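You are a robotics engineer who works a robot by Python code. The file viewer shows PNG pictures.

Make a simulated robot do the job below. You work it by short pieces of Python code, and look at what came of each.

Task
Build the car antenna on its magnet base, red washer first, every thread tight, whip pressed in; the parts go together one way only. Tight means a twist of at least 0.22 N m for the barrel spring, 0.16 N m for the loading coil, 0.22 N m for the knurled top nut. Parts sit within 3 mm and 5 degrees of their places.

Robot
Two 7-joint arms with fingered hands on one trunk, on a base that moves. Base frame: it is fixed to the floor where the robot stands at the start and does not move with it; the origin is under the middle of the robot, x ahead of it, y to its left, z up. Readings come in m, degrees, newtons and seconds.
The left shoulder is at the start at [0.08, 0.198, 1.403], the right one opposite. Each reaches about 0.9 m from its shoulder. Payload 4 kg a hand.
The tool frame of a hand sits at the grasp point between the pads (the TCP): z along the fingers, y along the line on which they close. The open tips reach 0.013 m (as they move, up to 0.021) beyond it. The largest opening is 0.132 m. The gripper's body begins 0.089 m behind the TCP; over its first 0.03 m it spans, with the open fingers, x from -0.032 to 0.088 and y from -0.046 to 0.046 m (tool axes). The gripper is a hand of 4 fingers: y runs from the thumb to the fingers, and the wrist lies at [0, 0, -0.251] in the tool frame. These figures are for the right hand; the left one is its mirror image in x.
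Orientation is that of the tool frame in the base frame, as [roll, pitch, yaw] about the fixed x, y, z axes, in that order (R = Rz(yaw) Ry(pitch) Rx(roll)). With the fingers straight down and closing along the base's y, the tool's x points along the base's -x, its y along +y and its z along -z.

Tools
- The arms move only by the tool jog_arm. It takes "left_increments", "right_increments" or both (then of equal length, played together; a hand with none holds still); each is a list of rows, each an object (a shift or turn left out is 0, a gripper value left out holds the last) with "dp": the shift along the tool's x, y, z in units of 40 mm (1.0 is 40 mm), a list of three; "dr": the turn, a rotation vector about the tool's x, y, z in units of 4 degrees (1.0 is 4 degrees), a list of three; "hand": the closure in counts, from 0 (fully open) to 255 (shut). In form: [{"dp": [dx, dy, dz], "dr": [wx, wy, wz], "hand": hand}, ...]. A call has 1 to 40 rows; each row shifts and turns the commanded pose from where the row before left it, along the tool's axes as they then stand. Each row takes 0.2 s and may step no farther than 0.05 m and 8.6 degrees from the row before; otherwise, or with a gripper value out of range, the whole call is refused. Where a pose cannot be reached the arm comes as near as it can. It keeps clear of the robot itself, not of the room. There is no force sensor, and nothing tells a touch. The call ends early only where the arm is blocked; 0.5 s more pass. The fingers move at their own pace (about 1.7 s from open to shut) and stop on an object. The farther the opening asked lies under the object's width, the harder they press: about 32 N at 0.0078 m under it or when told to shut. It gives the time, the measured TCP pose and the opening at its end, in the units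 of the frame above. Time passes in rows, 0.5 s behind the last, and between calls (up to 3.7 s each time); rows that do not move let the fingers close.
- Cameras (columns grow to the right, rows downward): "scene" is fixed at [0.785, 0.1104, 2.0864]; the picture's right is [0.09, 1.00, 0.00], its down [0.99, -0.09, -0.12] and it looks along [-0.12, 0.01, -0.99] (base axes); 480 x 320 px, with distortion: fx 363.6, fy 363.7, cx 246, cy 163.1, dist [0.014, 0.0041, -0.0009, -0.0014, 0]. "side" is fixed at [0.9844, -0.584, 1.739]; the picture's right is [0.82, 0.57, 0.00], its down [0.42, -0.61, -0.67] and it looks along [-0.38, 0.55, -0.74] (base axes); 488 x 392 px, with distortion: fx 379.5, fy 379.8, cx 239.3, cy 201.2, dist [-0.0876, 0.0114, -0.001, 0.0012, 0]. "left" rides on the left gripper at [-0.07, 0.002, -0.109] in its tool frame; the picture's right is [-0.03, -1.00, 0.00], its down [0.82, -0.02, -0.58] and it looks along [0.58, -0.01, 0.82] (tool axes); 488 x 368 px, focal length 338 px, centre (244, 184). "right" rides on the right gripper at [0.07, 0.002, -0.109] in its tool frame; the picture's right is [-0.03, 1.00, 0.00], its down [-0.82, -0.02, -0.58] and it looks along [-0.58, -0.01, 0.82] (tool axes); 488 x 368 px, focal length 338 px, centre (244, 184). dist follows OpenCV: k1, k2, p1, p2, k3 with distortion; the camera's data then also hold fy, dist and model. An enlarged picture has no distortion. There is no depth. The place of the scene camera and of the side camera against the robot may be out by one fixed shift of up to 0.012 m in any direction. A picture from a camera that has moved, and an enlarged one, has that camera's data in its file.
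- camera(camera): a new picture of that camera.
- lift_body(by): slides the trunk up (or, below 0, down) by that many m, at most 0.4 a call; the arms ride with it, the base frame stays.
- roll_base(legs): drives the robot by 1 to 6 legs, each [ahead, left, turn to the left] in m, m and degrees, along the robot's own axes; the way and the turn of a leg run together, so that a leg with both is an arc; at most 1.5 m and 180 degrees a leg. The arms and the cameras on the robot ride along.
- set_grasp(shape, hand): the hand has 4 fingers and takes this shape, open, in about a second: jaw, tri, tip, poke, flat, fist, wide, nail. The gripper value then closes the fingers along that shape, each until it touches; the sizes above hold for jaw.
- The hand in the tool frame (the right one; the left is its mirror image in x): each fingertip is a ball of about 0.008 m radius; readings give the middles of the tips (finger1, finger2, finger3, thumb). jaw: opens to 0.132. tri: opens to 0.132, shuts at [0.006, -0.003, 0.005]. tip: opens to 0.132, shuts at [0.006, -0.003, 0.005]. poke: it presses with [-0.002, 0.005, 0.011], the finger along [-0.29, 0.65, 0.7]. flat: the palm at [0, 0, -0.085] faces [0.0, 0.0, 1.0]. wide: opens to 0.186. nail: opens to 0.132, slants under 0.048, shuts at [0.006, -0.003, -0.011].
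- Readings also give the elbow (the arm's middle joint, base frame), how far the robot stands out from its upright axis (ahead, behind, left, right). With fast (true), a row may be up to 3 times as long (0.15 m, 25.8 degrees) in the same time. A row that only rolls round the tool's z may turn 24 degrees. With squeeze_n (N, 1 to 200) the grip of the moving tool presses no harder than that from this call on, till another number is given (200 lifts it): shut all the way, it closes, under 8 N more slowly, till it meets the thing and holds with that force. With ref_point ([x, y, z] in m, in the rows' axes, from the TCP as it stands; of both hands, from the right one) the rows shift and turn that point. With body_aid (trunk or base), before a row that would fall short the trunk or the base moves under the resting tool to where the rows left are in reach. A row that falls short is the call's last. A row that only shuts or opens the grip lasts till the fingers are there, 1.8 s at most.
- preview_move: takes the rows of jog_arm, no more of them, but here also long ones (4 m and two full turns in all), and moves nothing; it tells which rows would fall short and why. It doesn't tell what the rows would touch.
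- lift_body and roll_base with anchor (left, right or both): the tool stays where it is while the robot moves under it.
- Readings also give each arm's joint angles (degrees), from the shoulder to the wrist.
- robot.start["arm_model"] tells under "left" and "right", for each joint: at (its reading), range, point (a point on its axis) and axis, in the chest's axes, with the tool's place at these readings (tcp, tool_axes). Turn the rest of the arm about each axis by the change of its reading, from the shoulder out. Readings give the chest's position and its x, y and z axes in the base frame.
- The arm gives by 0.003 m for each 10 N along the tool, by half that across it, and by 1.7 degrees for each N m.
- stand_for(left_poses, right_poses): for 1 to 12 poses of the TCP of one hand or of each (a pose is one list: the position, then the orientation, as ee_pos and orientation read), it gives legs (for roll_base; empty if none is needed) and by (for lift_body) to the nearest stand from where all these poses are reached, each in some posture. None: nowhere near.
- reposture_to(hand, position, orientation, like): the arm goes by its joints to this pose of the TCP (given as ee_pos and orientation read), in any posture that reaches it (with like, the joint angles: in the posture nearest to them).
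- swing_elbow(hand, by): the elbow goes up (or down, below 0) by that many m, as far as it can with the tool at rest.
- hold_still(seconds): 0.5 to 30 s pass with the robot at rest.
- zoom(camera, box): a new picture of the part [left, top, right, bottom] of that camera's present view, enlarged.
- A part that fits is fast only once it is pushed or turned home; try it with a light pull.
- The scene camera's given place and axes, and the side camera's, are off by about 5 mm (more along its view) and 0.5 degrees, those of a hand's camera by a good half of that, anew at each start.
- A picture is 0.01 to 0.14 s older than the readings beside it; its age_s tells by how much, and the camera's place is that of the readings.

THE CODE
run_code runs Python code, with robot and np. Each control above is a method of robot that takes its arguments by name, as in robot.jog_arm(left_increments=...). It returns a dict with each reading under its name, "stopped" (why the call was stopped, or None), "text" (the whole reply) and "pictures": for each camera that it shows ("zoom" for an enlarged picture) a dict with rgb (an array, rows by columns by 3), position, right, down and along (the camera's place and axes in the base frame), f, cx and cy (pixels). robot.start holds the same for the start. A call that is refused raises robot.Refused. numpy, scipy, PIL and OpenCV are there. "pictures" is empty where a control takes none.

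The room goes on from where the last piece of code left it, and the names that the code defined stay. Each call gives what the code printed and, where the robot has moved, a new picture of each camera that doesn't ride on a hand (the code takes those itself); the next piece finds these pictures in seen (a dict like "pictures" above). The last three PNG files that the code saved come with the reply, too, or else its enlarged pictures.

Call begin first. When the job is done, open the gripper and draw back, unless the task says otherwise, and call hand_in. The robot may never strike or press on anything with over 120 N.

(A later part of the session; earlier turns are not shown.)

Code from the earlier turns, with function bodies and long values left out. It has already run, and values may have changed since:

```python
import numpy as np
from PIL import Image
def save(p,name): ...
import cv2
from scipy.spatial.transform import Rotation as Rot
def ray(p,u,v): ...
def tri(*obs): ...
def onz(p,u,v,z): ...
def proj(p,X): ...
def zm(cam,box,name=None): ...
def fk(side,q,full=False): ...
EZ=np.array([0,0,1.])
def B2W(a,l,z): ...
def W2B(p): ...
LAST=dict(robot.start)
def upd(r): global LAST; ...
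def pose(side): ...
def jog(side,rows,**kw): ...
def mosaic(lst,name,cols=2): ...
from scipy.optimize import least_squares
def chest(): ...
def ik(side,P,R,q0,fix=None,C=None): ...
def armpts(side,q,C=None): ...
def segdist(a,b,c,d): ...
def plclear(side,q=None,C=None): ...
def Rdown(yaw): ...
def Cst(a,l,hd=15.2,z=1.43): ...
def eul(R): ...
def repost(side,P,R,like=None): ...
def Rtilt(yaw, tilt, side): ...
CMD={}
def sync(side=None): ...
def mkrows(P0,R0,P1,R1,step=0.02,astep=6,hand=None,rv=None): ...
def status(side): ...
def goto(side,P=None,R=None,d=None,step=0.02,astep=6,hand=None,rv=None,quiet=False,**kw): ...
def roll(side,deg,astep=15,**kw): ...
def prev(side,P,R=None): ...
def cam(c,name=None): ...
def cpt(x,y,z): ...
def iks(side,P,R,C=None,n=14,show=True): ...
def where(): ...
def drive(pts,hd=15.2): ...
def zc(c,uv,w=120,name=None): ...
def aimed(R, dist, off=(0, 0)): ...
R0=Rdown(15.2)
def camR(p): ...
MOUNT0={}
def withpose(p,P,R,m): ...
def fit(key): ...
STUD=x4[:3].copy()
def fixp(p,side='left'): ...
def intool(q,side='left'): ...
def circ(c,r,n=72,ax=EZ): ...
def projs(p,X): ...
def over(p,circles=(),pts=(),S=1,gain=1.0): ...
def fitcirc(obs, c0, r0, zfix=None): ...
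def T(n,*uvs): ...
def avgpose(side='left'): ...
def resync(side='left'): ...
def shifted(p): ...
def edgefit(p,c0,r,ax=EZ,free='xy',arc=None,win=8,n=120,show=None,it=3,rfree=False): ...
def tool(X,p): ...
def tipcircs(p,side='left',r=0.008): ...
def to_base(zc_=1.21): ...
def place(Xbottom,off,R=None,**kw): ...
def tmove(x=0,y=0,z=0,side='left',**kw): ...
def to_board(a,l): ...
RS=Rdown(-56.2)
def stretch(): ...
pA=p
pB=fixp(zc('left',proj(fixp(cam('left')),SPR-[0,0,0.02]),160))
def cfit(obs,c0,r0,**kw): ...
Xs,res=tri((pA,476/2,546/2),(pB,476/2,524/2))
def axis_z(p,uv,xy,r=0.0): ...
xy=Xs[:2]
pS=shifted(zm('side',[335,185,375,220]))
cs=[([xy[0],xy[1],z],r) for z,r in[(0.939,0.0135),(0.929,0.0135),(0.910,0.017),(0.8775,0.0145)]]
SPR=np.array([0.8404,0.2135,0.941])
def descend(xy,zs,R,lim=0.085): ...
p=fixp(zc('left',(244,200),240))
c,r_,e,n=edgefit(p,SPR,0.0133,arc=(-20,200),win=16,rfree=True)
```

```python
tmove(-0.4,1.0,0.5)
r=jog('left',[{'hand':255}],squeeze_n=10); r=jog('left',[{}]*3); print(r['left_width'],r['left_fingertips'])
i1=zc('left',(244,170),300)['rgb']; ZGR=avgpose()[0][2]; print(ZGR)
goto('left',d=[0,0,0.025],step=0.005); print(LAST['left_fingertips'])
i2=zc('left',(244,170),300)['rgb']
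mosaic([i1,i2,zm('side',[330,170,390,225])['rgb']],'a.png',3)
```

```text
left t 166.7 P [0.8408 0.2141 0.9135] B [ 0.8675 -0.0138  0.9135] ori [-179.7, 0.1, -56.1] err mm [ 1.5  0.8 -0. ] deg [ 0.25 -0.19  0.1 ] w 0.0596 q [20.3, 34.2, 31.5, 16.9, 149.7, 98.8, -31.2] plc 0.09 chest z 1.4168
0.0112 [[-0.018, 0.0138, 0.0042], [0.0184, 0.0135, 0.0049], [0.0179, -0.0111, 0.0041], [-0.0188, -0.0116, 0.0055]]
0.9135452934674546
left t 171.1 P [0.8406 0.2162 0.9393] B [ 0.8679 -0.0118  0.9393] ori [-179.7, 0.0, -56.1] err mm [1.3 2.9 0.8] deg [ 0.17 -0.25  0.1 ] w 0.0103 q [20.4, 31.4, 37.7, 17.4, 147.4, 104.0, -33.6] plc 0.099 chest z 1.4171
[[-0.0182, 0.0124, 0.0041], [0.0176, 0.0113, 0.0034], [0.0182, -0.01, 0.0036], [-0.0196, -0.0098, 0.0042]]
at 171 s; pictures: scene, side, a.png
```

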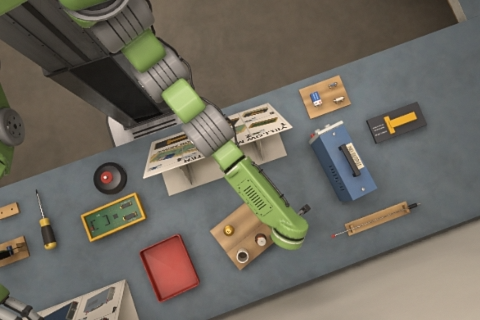

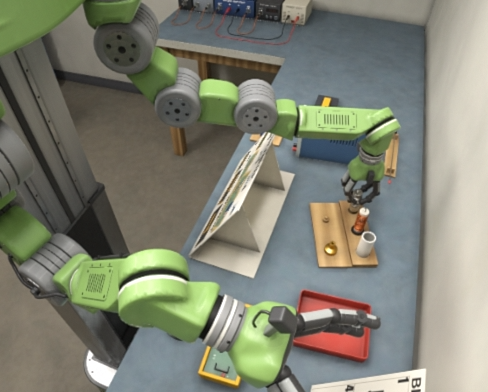

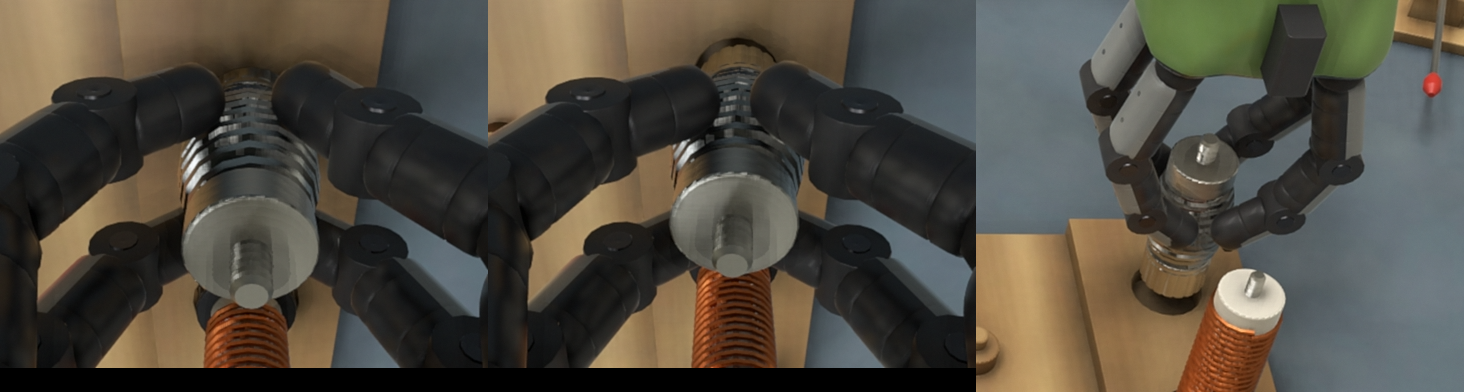

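```python
def capfit(z0=-0.02,r=0.0131,name=None,w=200,uvc=(244,200),x0=0,y0=0,arc=None,win=14):
    q=intool(zc('left',uvc,w))
    best=None
    for dz in np.arange(-0.012,0.0121,0.003):
        try: o=edgefit(q,[x0,y0,z0+dz],r,arc=arc,free='xyz',win=win,n=90)
        except Exception as ex: continue
        if best is None or o[2]<best[2]: best=o
    print('cap in tool',np.round(best[0]*1000,2),'res',round(best[2],2),best[3])
    return best[0],over(q,[(best[0],r)],[best[0]],1,1.3)
c1,i1=capfit()
r=upd(robot.hold_still(seconds=1.5)); print(r['left_fingertips'],r['left_width'])
c2,i2=capfit()
mosaic([i1,i2,zm('side',[335,185,375,220])['rgb']],'a.png',3)
```

```text
cap in tool [ -0.7    1.41 -18.4 ] res 0.81 90
[[-0.0182, 0.0124, 0.0041], [0.0176, 0.0113, 0.0034], [0.0182, -0.01, 0.0036], [-0.0196, -0.0098, 0.0042]] 0.0103
cap in tool [ -0.63   1.44 -18.35] res 0.81 90
at 173 s; pictures: scene, side, a.png
```

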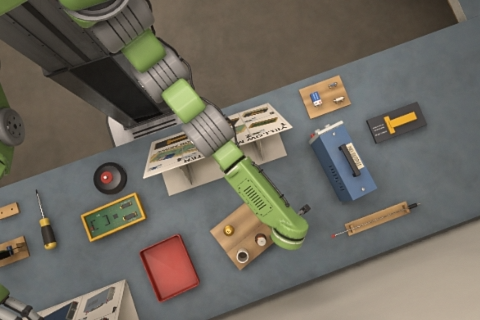

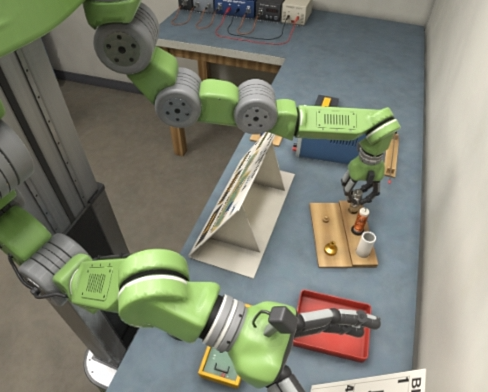

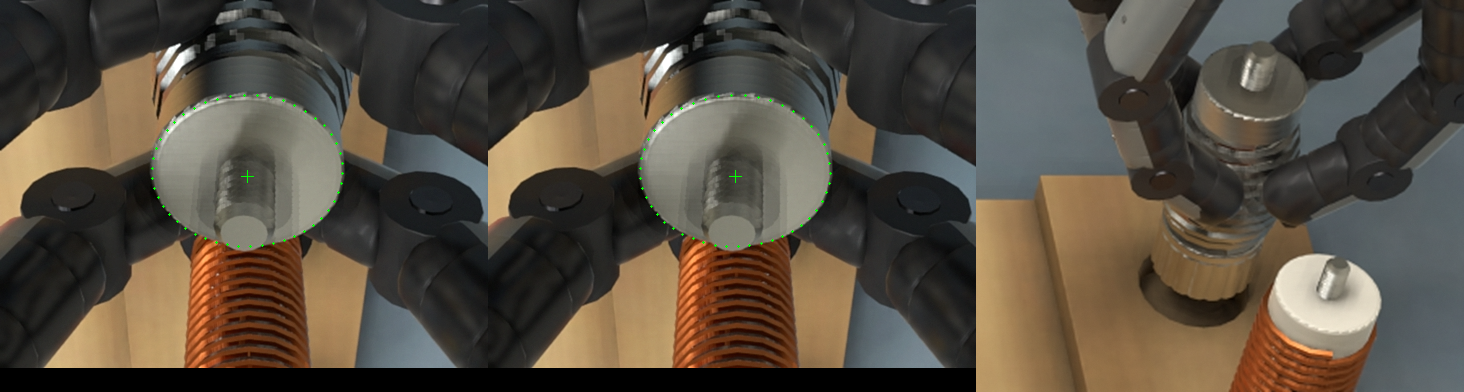

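```python
r=jog('left',[{'hand':255}]+[{}]*3,squeeze_n=20); print(r['left_fingertips'],r['left_width'])
c1,i1=capfit(-0.018)
q=intool(zc('left',(244,200),120))
cs=[(c1,0.0131),(c1+[0,0,-0.012],0.003),(c1+[0,0,0.010],0.0131)]
mosaic([over(q,cs,[c1],2),cv2.resize(zm('side',[335,185,375,220])['rgb'],None,fx=2,fy=2)],'a.png',2)
```

```text
[[-0.0182, 0.0122, 0.0037], [0.0186, 0.0109, 0.0034], [0.0182, -0.01, 0.0036], [-0.019, -0.0088, 0.0032]] 0.01
cap in tool [ -0.14   1.87 -18.11] res 1.27 90
at 174 s; pictures: scene, side, a.png
```

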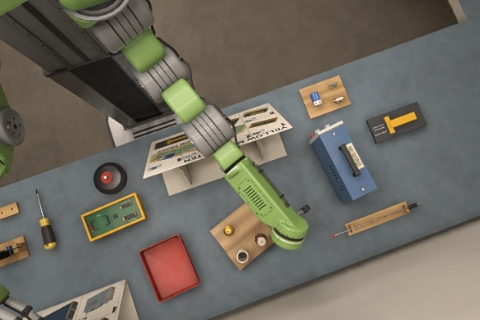

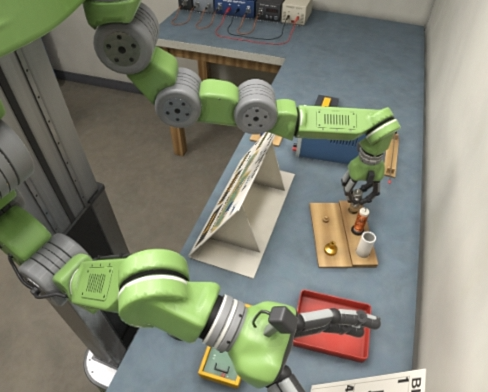

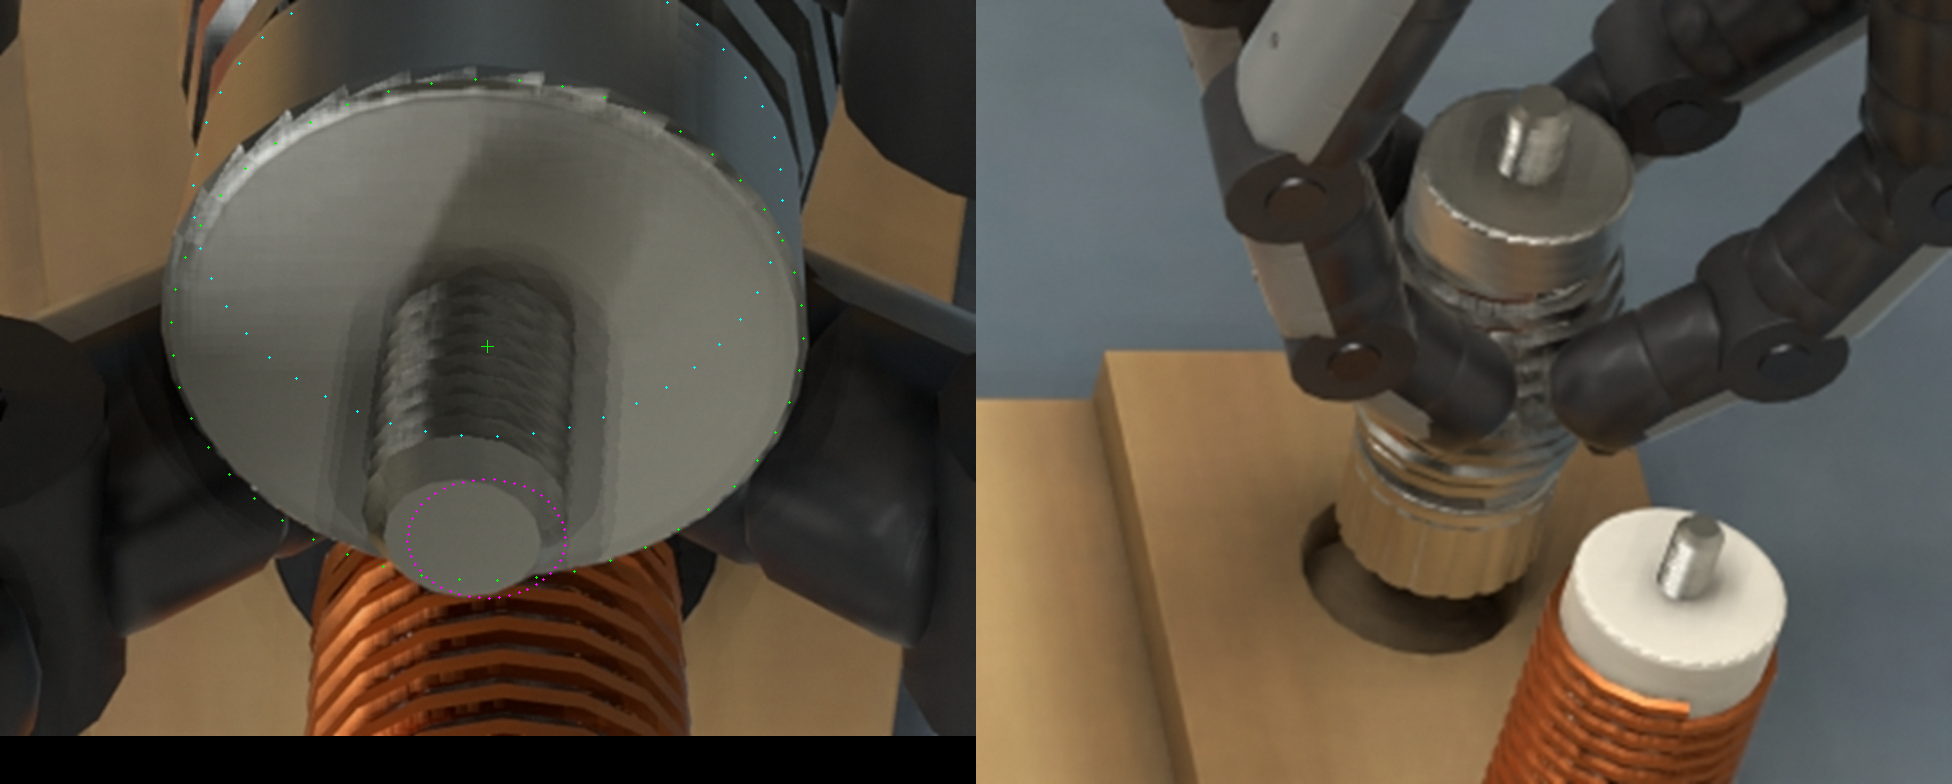

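```python
goto('left',d=[0,0,0.03],step=0.01)
tmove(8,0,0)
p=fixp(zc('left',proj(fixp(cam('left')),[SPR[0],SPR[1],0.875]),110))
cs=[([SPR[0],SPR[1],0.879],0.0155),([SPR[0],SPR[1],0.870],0.0155)]
pS=zm('side',[333,172,381,220])
mosaic([over(p,cs,[],2),cv2.resize(pS['rgb'],None,fx=2,fy=2)],'a.png',2)
c1,i1=capfit(-0.018)
```

```text
left t 175.0 P [0.8392 0.2143 0.9672] B [ 0.866  -0.0132  0.9672] ori [-179.7, 0.0, -56.1] err mm [-0.1  1.  -1.3] deg [ 0.17 -0.25  0.1 ] w 0.0096 q [20.4, 29.6, 42.8, 17.0, 145.4, 108.1, -35.6] plc 0.113 chest z 1.4225
left t 175.7 P [0.8443 0.2068 0.9694] B [ 0.869  -0.0218  0.9694] ori [-179.8, 0.1, -56.1] err mm [0.5 0.2 0.9] deg [ 0.19 -0.11  0.1 ] w 0.0099 q [19.5, 30.1, 41.8, 16.8, 145.8, 107.2, -34.3] plc 0.118 chest z 1.4276
cap in tool [ -1.8    1.67 -10.19] res 1.01 90
at 176 s; pictures: scene, side, a.png
```

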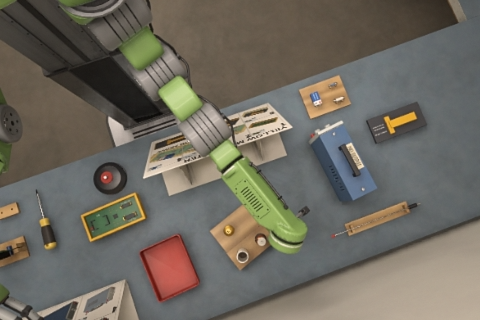

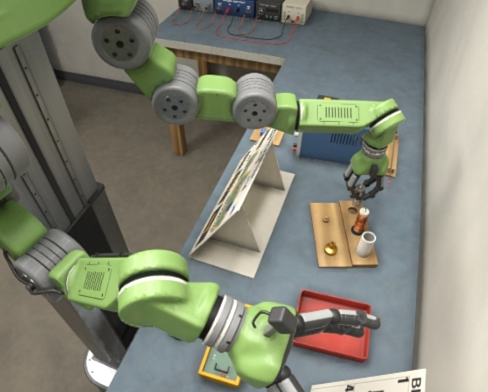

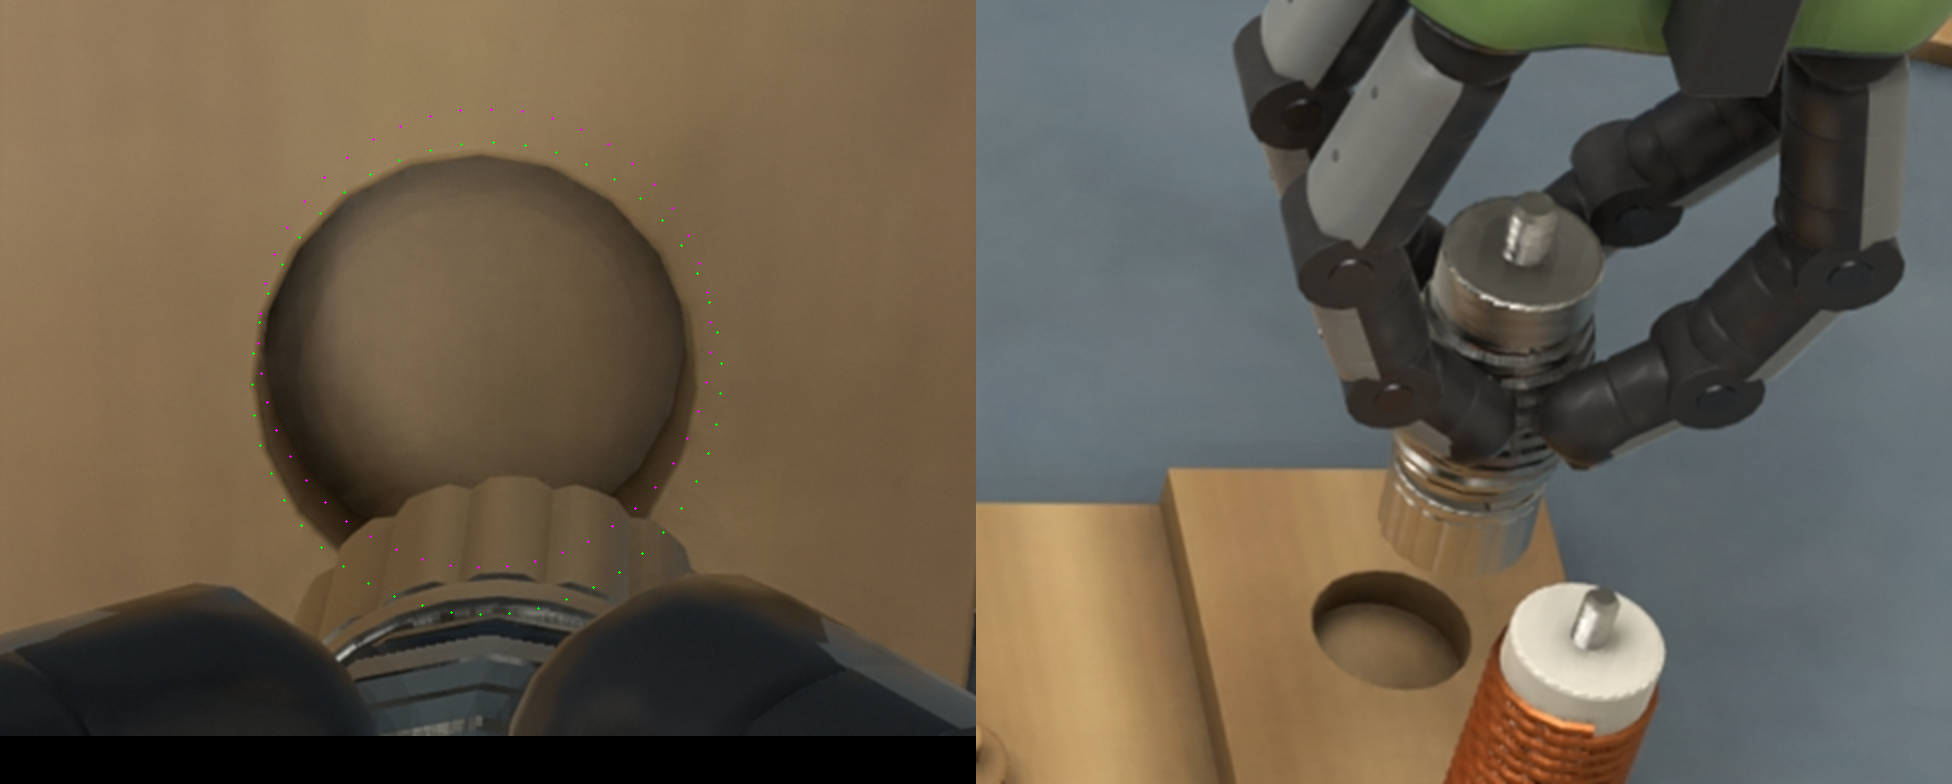

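```python
def capview(c,r=0.0133,h=0.012,rs=0.003,w=120,uvc=(244,200),S=2,ax=(0,0,1.)):
    q=intool(zc('left',uvc,w)); ax=np.array(ax)/np.linalg.norm(ax)
    return q,over(q,[(c,r,ax),(c-ax*h,rs,ax)],[c],S,1.2)
CAP=np.array([-0.00014,0.00187,-0.0181]); AX=np.array([0,-0.077,1.])
q,i1=capview(CAP,0.0131,ax=AX); Image.fromarray(i1).save('a.png'); print(LAST['left_fingertips'])
```

```text
[[-0.0182, 0.0122, 0.0037], [0.0186, 0.0109, 0.0034], [0.0182, -0.01, 0.0036], [-0.019, -0.0088, 0.0032]]
at 176 s; pictures: a.png
```

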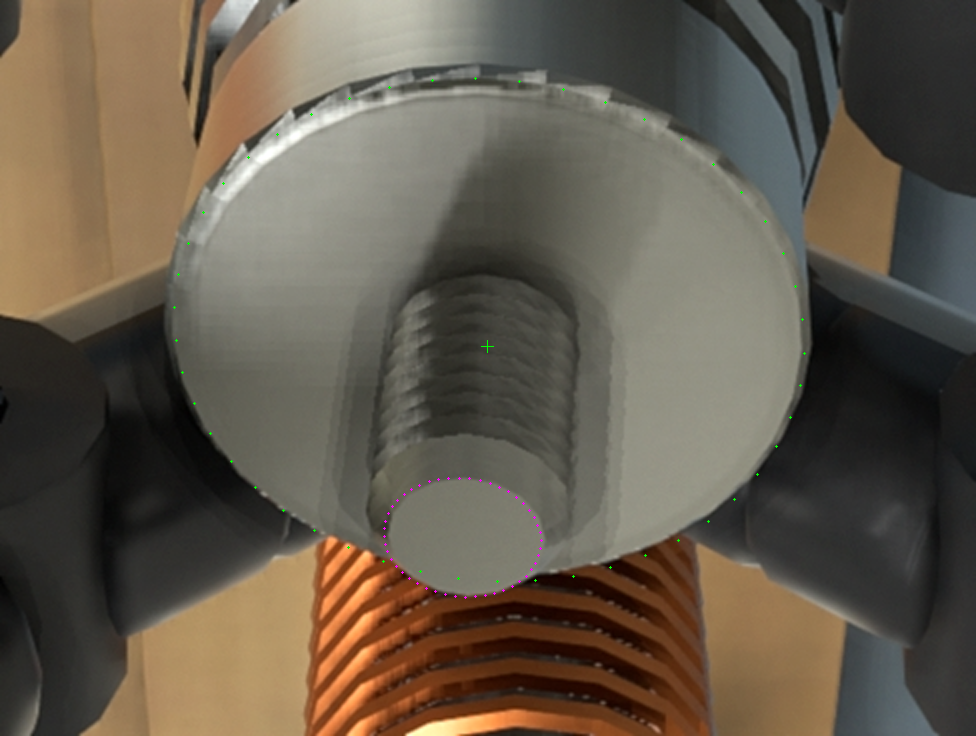

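```python
resync()
if to_base(1.22):
    goto('left',[STUD[0],STUD[1],1.16],R0); goto('left',[STUD[0],STUD[1],1.0],R0,step=0.025)
    q,i1=capview(CAP,0.0131,ax=AX,S=1); mosaic([i1,cam('left')['rgb']],'a.png'); status('right')
```

```text
left t 181.9 P [ 0.916  -0.0362  1.2208] B [ 0.8745 -0.2751  1.2208] ori [179.8, 0.1, 15.3] err mm [0.7 1.6 0.8] deg [-0.22  0.04  0.1 ] w 0.0093 q [-6.9, 34.8, 66.8, 16.0, 108.2, 161.6, 25.7] plc 0.232 chest z 1.4329
at [-0.042 -0.62  14.542] [0.1214, -0.6086, 14.5] t 186.0
left t 188.0 P [ 0.6425 -0.333   1.158 ] B [ 0.5327 -0.4898  1.158 ] ori [-179.8, 0.3, 15.3] err mm [ 1.9  0.1 -2. ] deg [0.11 0.34 0.1 ] w 0.0092 q [-7.0, 12.7, 81.5, 20.3, 115.7, 152.9, 33.5] plc 0.285 chest z 1.4324
left t 189.9 P [ 0.6417 -0.3318  0.9988] B [ 0.5323 -0.4884  0.9988] ori [-179.9, 0.1, 15.4] err mm [ 1.1  1.3 -1.2] deg [0.07 0.12 0.2 ] w 0.0084 q [-7.0, 6.8, 58.6, 36.0, 135.2, 126.5, 53.0] plc 0.193 chest z 1.4301
right t 189.9 P [ 0.7881 -0.6964  1.2902] B [ 0.5779 -0.8787  1.2902] ori [179.5, -71.8, 15.4] err mm [ 1.9 -0.1 -0.2] deg [-0.11  0.28 -0.1 ] w 0.1315 q [10.4, -37.4, 83.7, 82.0, 30.6, -67.0, 98.0] plc 0.632 chest z 1.4301
at 190 s; pictures: scene, side, a.png
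```

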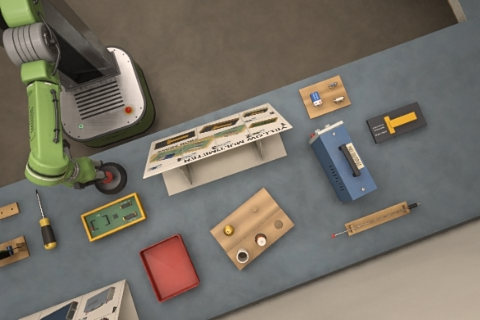

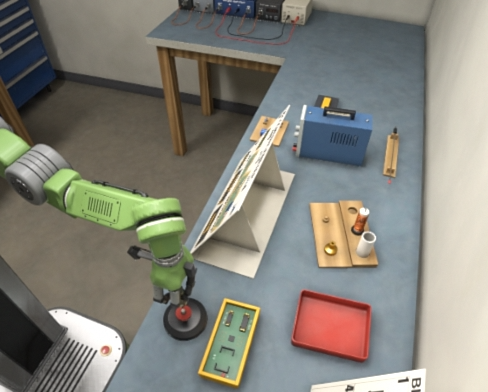

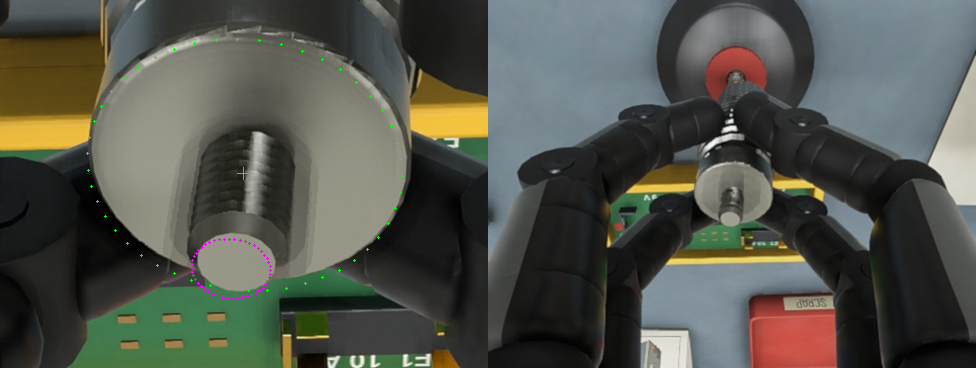

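```python
def rview(z,dist=0.12,psi=45,tilt=85):
    return np.array([STUD[0]-dist*np.cos(np.radians(psi)),STUD[1]-dist*np.sin(np.radians(psi)),z]),Rtilt(psi,tilt,'right')
sync('right')
Pv,Rv=rview(0.92); iks('right',Pv,Rv)
Pm,Rm=rview(1.08,0.17,35,75); Pm=Pm+B2W(0.06,-0.17,0); print(W2B(Pm)); iks('right',Pm,Rm)
prev('right',Pm,Rm)
```

```text
39 [-41. -27.  32.  57.  18.  29.  61.]
   36 [-41. -30.  39.  52.  16.  31.  62.]
   35 [-41. -17.   9.  74.  23.  25.  57.]
   35 [-41. -31.  42.  49.  15.  32.  62.]
[ 0.4309 -0.717   1.08  ]
   22 [ -7. -44.  25. 118.  37. -30.  67.]
   19 [ -7. -34.   6. 128.  36. -33.  71.]
   17 [ -7. -32.   3. 130.  36. -33.  71.]
   16 [ -7. -31.   1. 131.  35. -33.  71.]
every row is in reach
right fingertips at the last pose, as now bent (base frame): [[0.654, -0.633, 1.096], [0.647, -0.638, 1.061], [0.561, -0.517, 1.061], [0.569, -0.512, 1.096]]
at 190 s; pictures: scene, side
```

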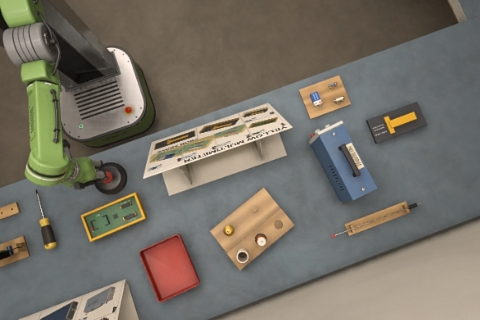

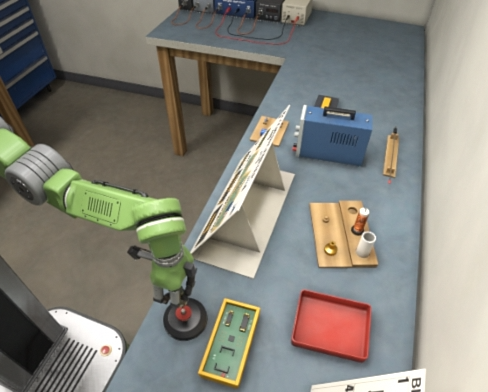

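```python
for psi,tilt in [(70,85),(80,85),(80,78)]:
    Pv,Rv=rview(0.93,0.12,psi,tilt); print(psi,tilt,W2B(Pv)); iks('right',Pv,Rv,n=8)
Pm,Rm=rview(1.10,0.26,80,80); print(W2B(Pm)); iks('right',Pm,Rm,n=8); prev('right',Pm,Rm)
```

```text
70 85 [ 0.4617 -0.5874  0.93  ]
   32 [ -6.  -8.   6.  70. 117. -59.  -7.]
   29 [ -6.  -6.   3.  72. 117. -59.  -7.]
   27 [ -6.  -5.   1.  73. 117. -59.  -7.]
   20 [ -6. -25.  57.  22. 129. -64. -23.]
80 85 [ 0.4798 -0.5979  0.93  ]
   45 [  0.  -4.  22.  47. 118. -78.  -3.]
   38 [  0.  -6.  30.  40. 119. -78.  -5.]
   35 [  0.   1.   9.  57. 117. -78.  -1.]
   19 [  0.   8.  -7.  67. 116. -78.   1.]
80 78 [ 0.4798 -0.5979  0.93  ]
   42 [ -0.  -4.  16.  61. 106. -74.   8.]
   35 [ -0.  -1.   9.  67. 105. -74.   9.]
   33 [ -0.  -0.   7.  68. 105. -74.   9.]
   28 [  -0.   -9.   27.   53. -115.   74.  144.]
[ 0.4202 -0.7246  1.1   ]
   30 [  24.  -36.   59.   72.  116. -111.   41.]
   14 [  24.  -13.   15.  103. -137.  113.  158.]
   3 [  24.    6.  -23.  123.  118. -113.   53.]
every row is in reach
right fingertips at the last pose, as now bent (base frame): [[0.67, -0.593, 1.117], [0.669, -0.599, 1.081], [0.523, -0.573, 1.081], [0.524, -0.567, 1.116]]
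at 190 s; pictures: scene, side
```

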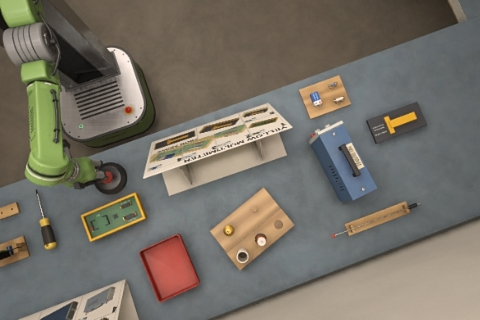

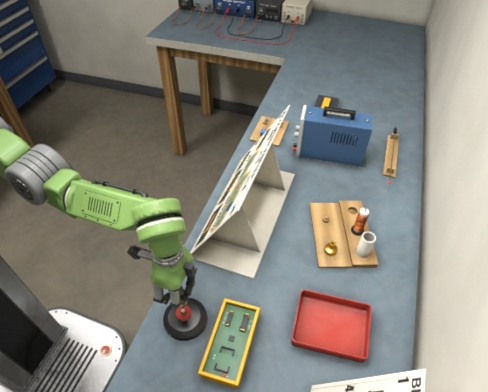

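```python
RMID=(B2W(0.50,-0.74,1.08),Rtilt(70,80,'right'))
ok=goto('right',*RMID,step=0.025,astep=5)
ok=ok and goto('right',*rview(0.95,0.16,80,85),step=0.02,astep=5)
ok=ok and goto('right',*rview(0.935,0.12,80,85),step=0.015)
status('left'); cam('right','a.png')
```

```text
right t 193.4 P [ 0.6768 -0.5815  1.0805] B [ 0.5007 -0.7386  1.0805] ori [179.2, -80.3, 70.9] err mm [0.3 1.5 0.5] deg [ 0.24 -0.23  0.11] w 0.1315 q [20.3, -24.9, 51.3, 66.5, 106.5, -91.4, 32.2] plc 0.6 chest z 1.4301
right t 195.7 P [ 0.613  -0.4876  0.9501] B [ 0.4637 -0.6313  0.9501] ori [178.1, -85.2, 81.9] err mm [0.2 3.  0.1] deg [ 0.17 -0.19  0.01] w 0.1315 q [6.6, -12.1, 30.7, 49.4, 116.9, -84.8, 2.6] plc 0.546 chest z 1.4301
right t 196.7 P [ 0.6192 -0.4485  0.9343] B [ 0.4799 -0.5952  0.9343] ori [177.9, -85.1, 82.0] err mm [-0.6  2.7 -0.7] deg [ 0.07 -0.19 -0.09] w 0.1315 q [0.0, -5.7, 26.0, 44.3, 118.4, -77.6, -4.1] plc 0.513 chest z 1.4301
left t 196.7 P [ 0.642  -0.3315  0.9989] B [ 0.5326 -0.4882  0.9989] ori [-179.9, 0.0, 15.3] err mm [ 1.4  1.6 -1.1] deg [0.1  0.03 0.1 ] w 0.0083 q [-7.0, 6.7, 58.6, 36.1, 135.2, 126.5, 53.0] plc 0.193 chest z 1.4301
at 197 s; pictures: scene, side, a.png
```

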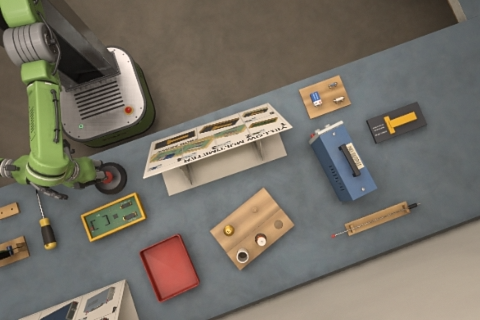

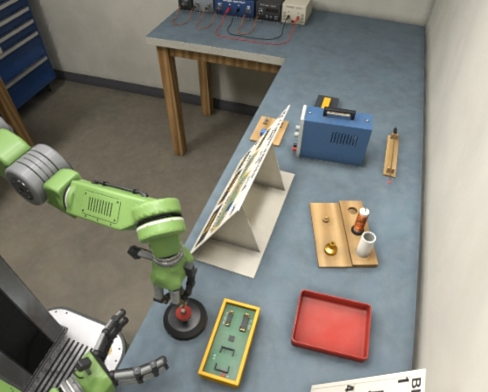

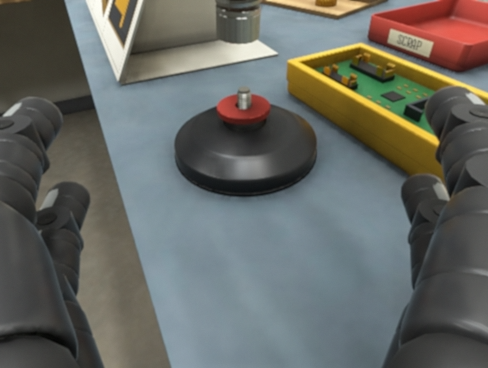

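```python
MOUNT0['right']=(np.array([0.07,0.002,-0.109]),None)
def rpic(X,w=90,name=None):
    """right-hand zoom about X, shifted so the known stud top falls where it is seen (RSH)"""
    p=cam('right'); p['position']=p['position']+RSH
    q=zc('right',proj(p,X),w); q['position']=q['position']+RSH
    if name: save(q,name)
    return q
RSH=np.zeros(3)
resync(); goto('left',[STUD[0],STUD[1],0.98],R0,quiet=True)
F1=rpic(STUD+[0,0,0.012],110); L1=avgpose()
roll('left',-90)
F2=rpic(STUD+[0,0,0.012],110); L2=avgpose()
cs=[(STUD,0.004),([STUD[0],STUD[1],0.8975],0.019)]
mosaic([over(F1,cs,[],2),over(F2,cs,[],2)],'a.png')
q,i1=capview(CAP,0.0131,ax=AX,S=2); Image.fromarray(i1).save('b.png')
```

```text
left t 199.1 P [ 0.6403 -0.3329  0.9801] B [ 0.5306 -0.4891  0.9801] ori [-179.9, 0.2, 105.3] err mm [-0.3  0.2  0.1] deg [-0.22  0.04  0.1 ] w 0.0081 q [-7.0, 10.4, 43.6, 49.1, 133.5, 129.4, 141.1] plc 0.187 chest z 1.432
at 199 s; pictures: scene, side, a.png, b.png
```

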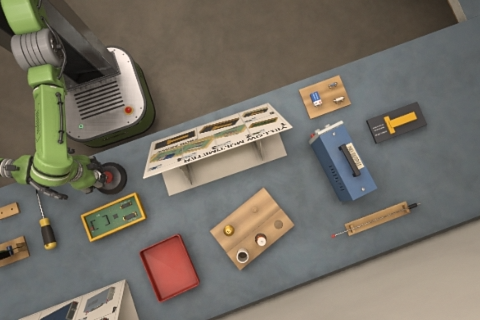

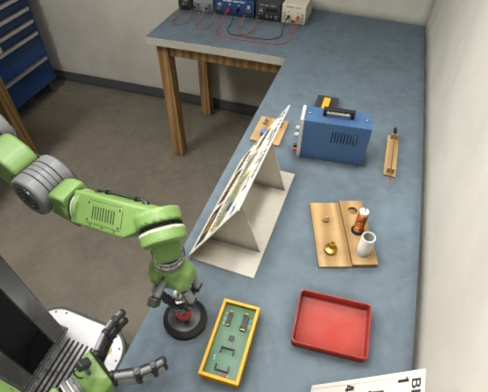

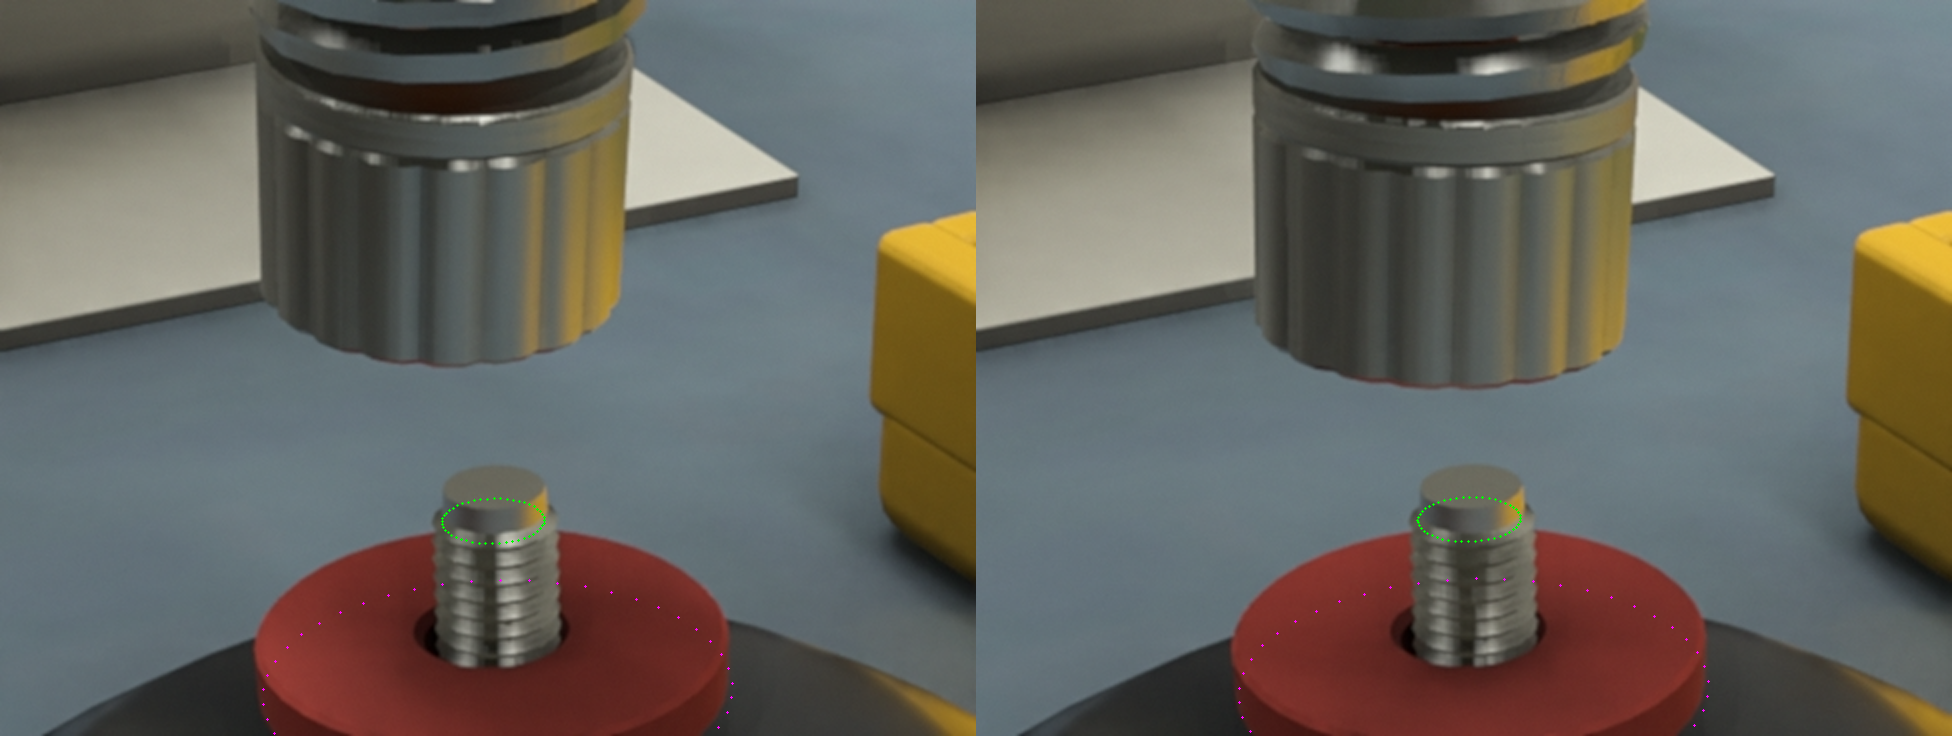

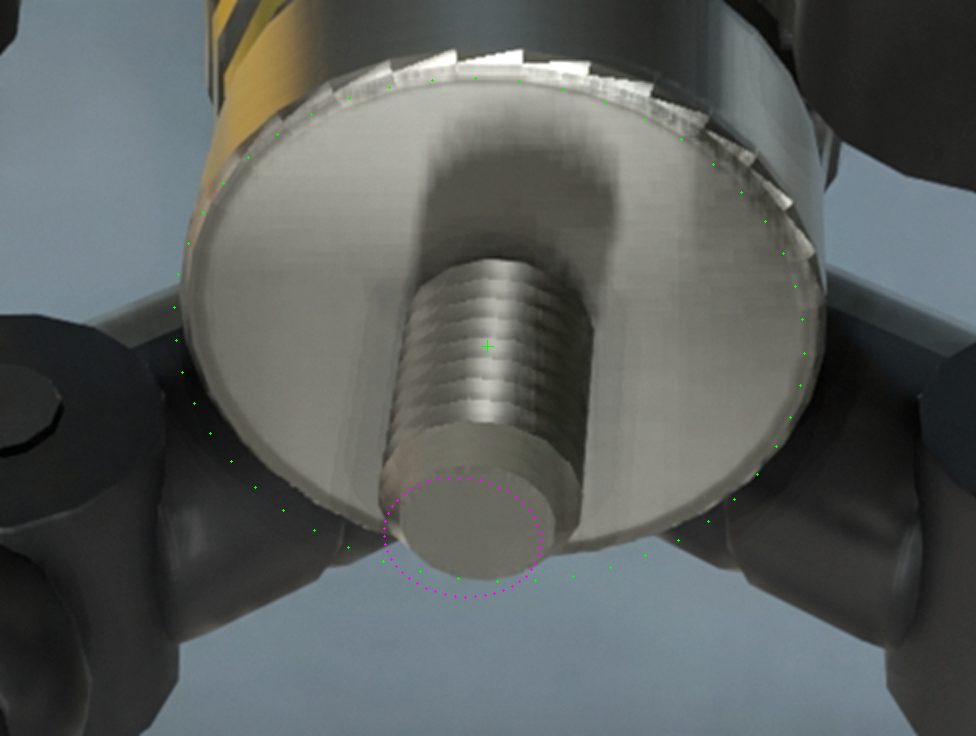

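```python
def shift_to(p,X,uv):
    o,d=ray(p,*uv); t=(X-o)@d; return X-(o+t*d)
RSH=RSH+shift_to(F1,STUD,(495/2,487/2)); print('RSH',RSH*1000)
F1['position']=F1['position']+RSH; F2['position']=F2['position']+RSH
def ext(p,c,r,ax=EZ):
    uv=projs(p,circ(c,r,360,ax)); return uv[:,0].min(),uv[:,0].max(),uv[:,1].max(),uv[:,1].min()
def footfit(obs,f0,r0,axt=(0,0,1.)):
    def f(x):
        e=[]
        for p,(P,R),(ul,ur,vb) in obs:
            a=ext(p,P+R@x[:3],x[3],R@np.array(axt)); e+=[a[0]-ul,a[1]-ur,a[2]-vb]
        return e
    s=least_squares(f,np.r_[f0,r0],x_scale=1e-3,diff_step=1e-3); return s.x,np.round(s.fun,1)
ft,e=footfit([(F1,L1,(261/2,621/2,365/2)),(F2,L2,((1256-976)/2,(1626-976)/2,387/2))],[0.001,-0.003,0.053],0.0137,AX); print(ft*1000,e)
print('cap',fitcirc([(q,[(181/2,295/2),(826/2,315/2),(500/2,64/2),(560/2,556/2)])],CAP,0.0133,-0.0175))
print('stud top',onz(q,478/2,523/2,-0.0295)*1000)
print('washer top z',axis_z(F1,(492/2,632/2),STUD[:2]), 'pilot', axis_z(F1,(495/2,535/2),STUD[:2],0.004))
```

```text
RSH [-0.4333 -0.9477 -2.2313]
[-3.2068 -3.743  52.9019 13.4825] [-0.6 -1.   4.  -0.8 -0.9 -3.8]
cap (array([-0.0006,  0.0012, -0.0175,  0.0132]), array([ 0.22,  0.26, -0.26, -0.22,  0.  ]))
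stud top [ -0.3916   2.1695 -29.5   ]
washer top z 0.8994700876256755 pilot 0.9096527587375459
at 199 s; pictures: none, as the robot has not moved
```

```python
def path(side,poses,hand=None,quiet=False,**kw):
    P0,R0_=CMD[side]; rows=[]
    for P,R in poses:
        row={'dp':[float(x) for x in R0_.T@(P-P0)/0.04],'dr':[float(x) for x in np.degrees(Rot.from_matrix(R0_.T@R).as_rotvec())/4]}
        if hand is not None: row['hand']=hand
        rows.append(row); P0,R0_=P,R
    for i in range(0,len(rows),40):
        r=jog(side,rows[i:i+40],**kw)
        if r.get('stopped'): print(r['text']); sync(side); status(side); return False
    CMD[side]=(P0,R0_)
    if not quiet: status(side)
    return True
def Rpart(ax):
    ax=np.array(ax,float)/np.linalg.norm(ax); v=np.cross([0,0,1.],ax); s=np.linalg.norm(v)
    return Rot.from_rotvec(v/s*np.arcsin(s)).as_matrix() if s>1e-9 else np.eye(3)
HELD={}
def partpose(X,yaw):
    R=Rdown(yaw)@Rpart(HELD['ax']).T; return np.array(X,float)-R@HELD['foot'],R
def spin(dyaw,dz=0.0,astep=8,**kw):
    n=int(np.ceil(abs(dyaw)/astep)); X,y=HELD['X'],HELD['yaw']
    ok=path('left',[partpose(X+[0,0,dz*k/n],y+dyaw*k/n) for k in range(1,n+1)],**kw)
    HELD['X']=X+[0,0,dz]; HELD['yaw']=y+dyaw; return ok
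def put(X,yaw=None,**kw):
    if yaw is not None: HELD['yaw']=yaw
    HELD['X']=np.array(X,float); return goto('left',*partpose(X,HELD['yaw']),**kw)
HELD.update(foot=ft[:3].copy(),ax=ft[:3]-np.array([-0.0006,0.0012,-0.0175]))
resync(); put(STUD+[0,0,0.005],35,step=0.005,astep=8)
F1=rpic(STUD+[0,0,0.012],110); L1=avgpose(); G1=cam('left')
spin(90)
F2=rpic(STUD+[0,0,0.012],110); L2=avgpose()
def heldc(L,r=0.0135,hs=(0,0.02)):
    P,R=L; a=R@HELD['ax']/np.linalg.norm(HELD['ax']); return [(P+R@HELD['foot']-a*h,r,a) for h in hs]
mosaic([over(F1,heldc(L1)+[(STUD,0.004)],[],2),over(F2,heldc(L2)+[(STUD,0.004)],[],2)],'a.png')
for L in(L1,L2): print((L[0]+L[1]@HELD['foot']-STUD)*1000)
```

```text
left t 201.4 P [ 0.6432 -0.3311  0.9693] B [ 0.5339 -0.4882  0.9693] ori [176.1, -2.4, 35.1] err mm [ 1.6  1.3 -0.6] deg [ 0.26 -0.17  0.03] w 0.0081 q [-5.6, 4.8, 49.1, 47.5, 141.4, 120.4, 75.4] plc 0.181 chest z 1.432
left t 204.2 P [ 0.6401 -0.332   0.9689] B [ 0.5307 -0.4882  0.9689] ori [175.8, -2.1, 125.0] err mm [ 0.2  0.  -1. ] deg [ 0.09 -0.16 -0.08] w 0.008 q [-8.9, 8.8, 39.8, 55.3, 131.4, 126.1, 163.9] plc 0.199 chest z 1.432
[1.5006 0.9871 4.2018]
[-0.2566 -0.4694  4.2869]
at 204 s; pictures: scene, side, a.png
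```

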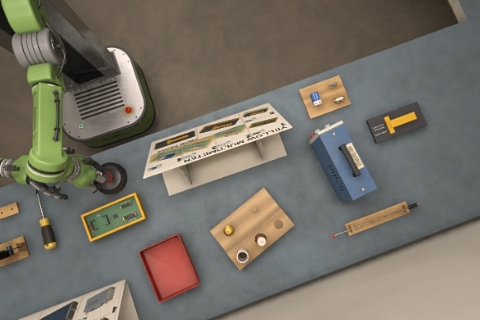

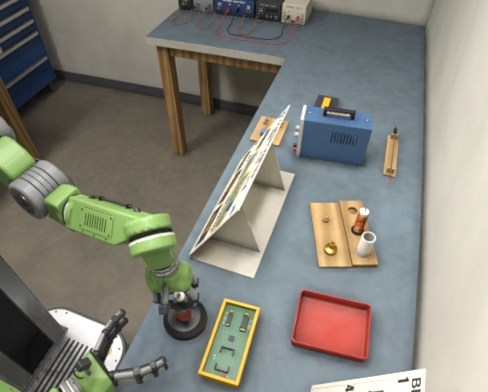

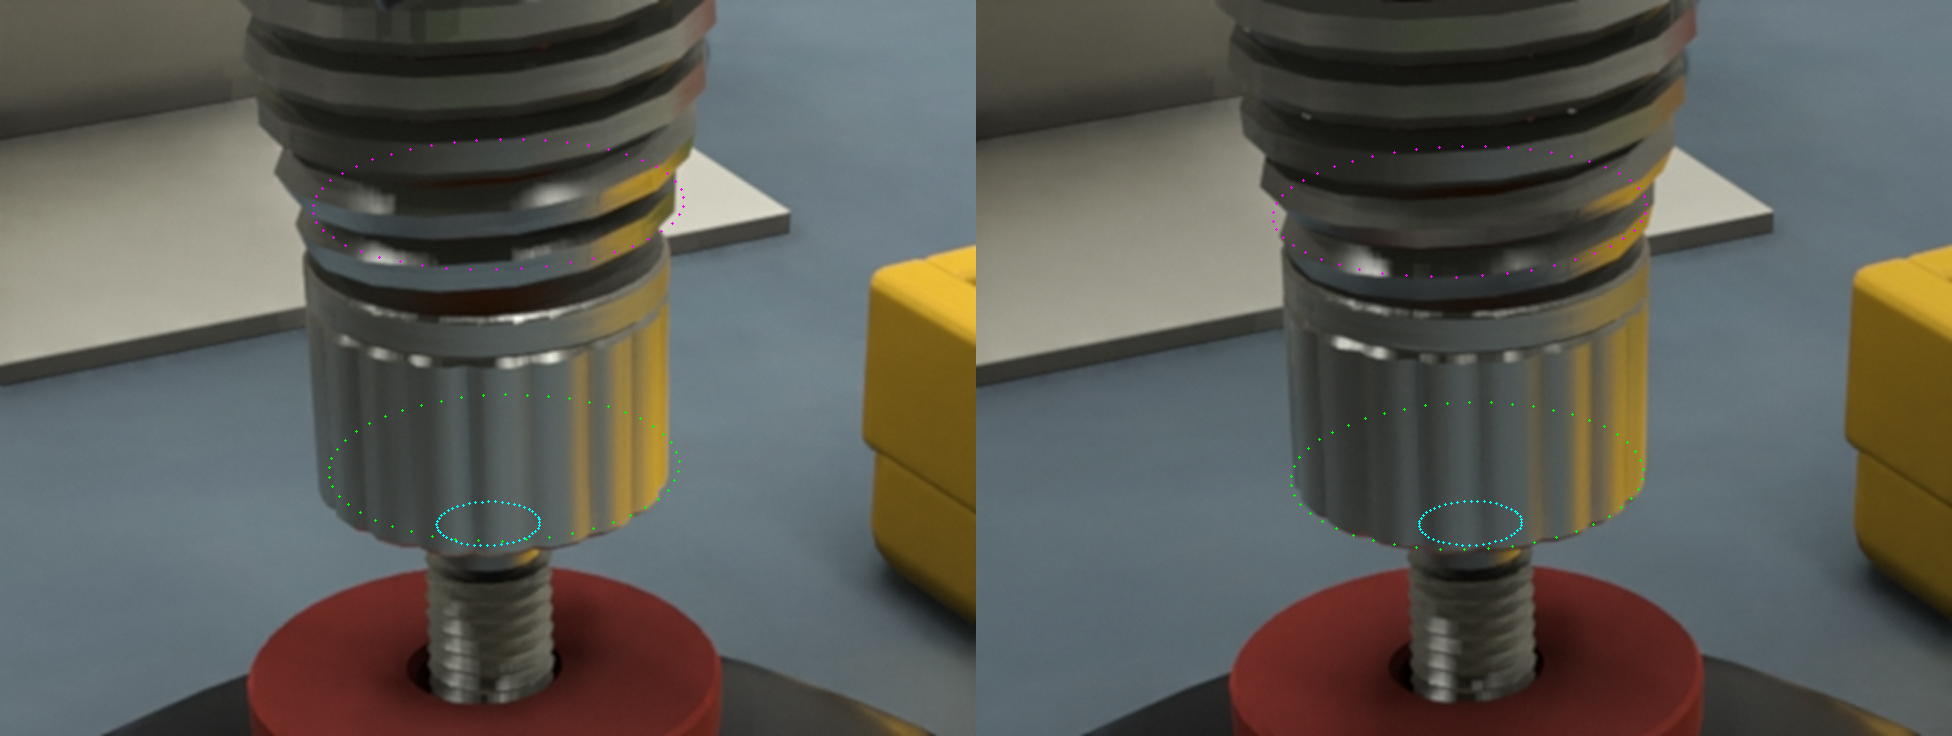

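```python
BOXF=None
def look(X=None,w=110):
    F=rpic(STUD+[0,0,0.004] if X is None else X,w); return F
def zline(F,zs,r,xy=None):
    xy=STUD[:2] if xy is None else xy
    im=F['rgb'].copy(); h=np.array([xy[0],xy[1],0])-F['position']; h[2]=0; h/=np.linalg.norm(h)
    for z in zs:
        u,v=proj(F,np.array([xy[0],xy[1],z])-h*r); cv2.line(im,(int(u)-6,int(round(v))),(int(u)+6,int(round(v))),(0,255,0),1)
    return im
ims=[]
for dz in [-0.004,-0.003,-0.002]:
    put(HELD['X']+[0,0,dz],step=0.002,quiet=True); L=avgpose(); F=look()
    print('foot by arm',np.round((L[0]+L[1]@HELD['foot']-STUD)*1000,1),LAST['left_width'])
    ims.append(zline(F,STUD[2]+np.array([0,-0.005,-0.010]),0.0135))
    ims.append(capview(CAP,0.0131,ax=AX,S=1)[1])
mosaic(ims[0::2]+ims[1::2],'a.png',3)
```

```text
foot by arm [ 0.3  0.9 -0.3] 0.008
foot by arm [ 0.3  0.9 -3.7] 0.008
foot by arm [-0.2  0.2 -5.7] 0.0081
at 206 s; pictures: scene, side, a.png
```

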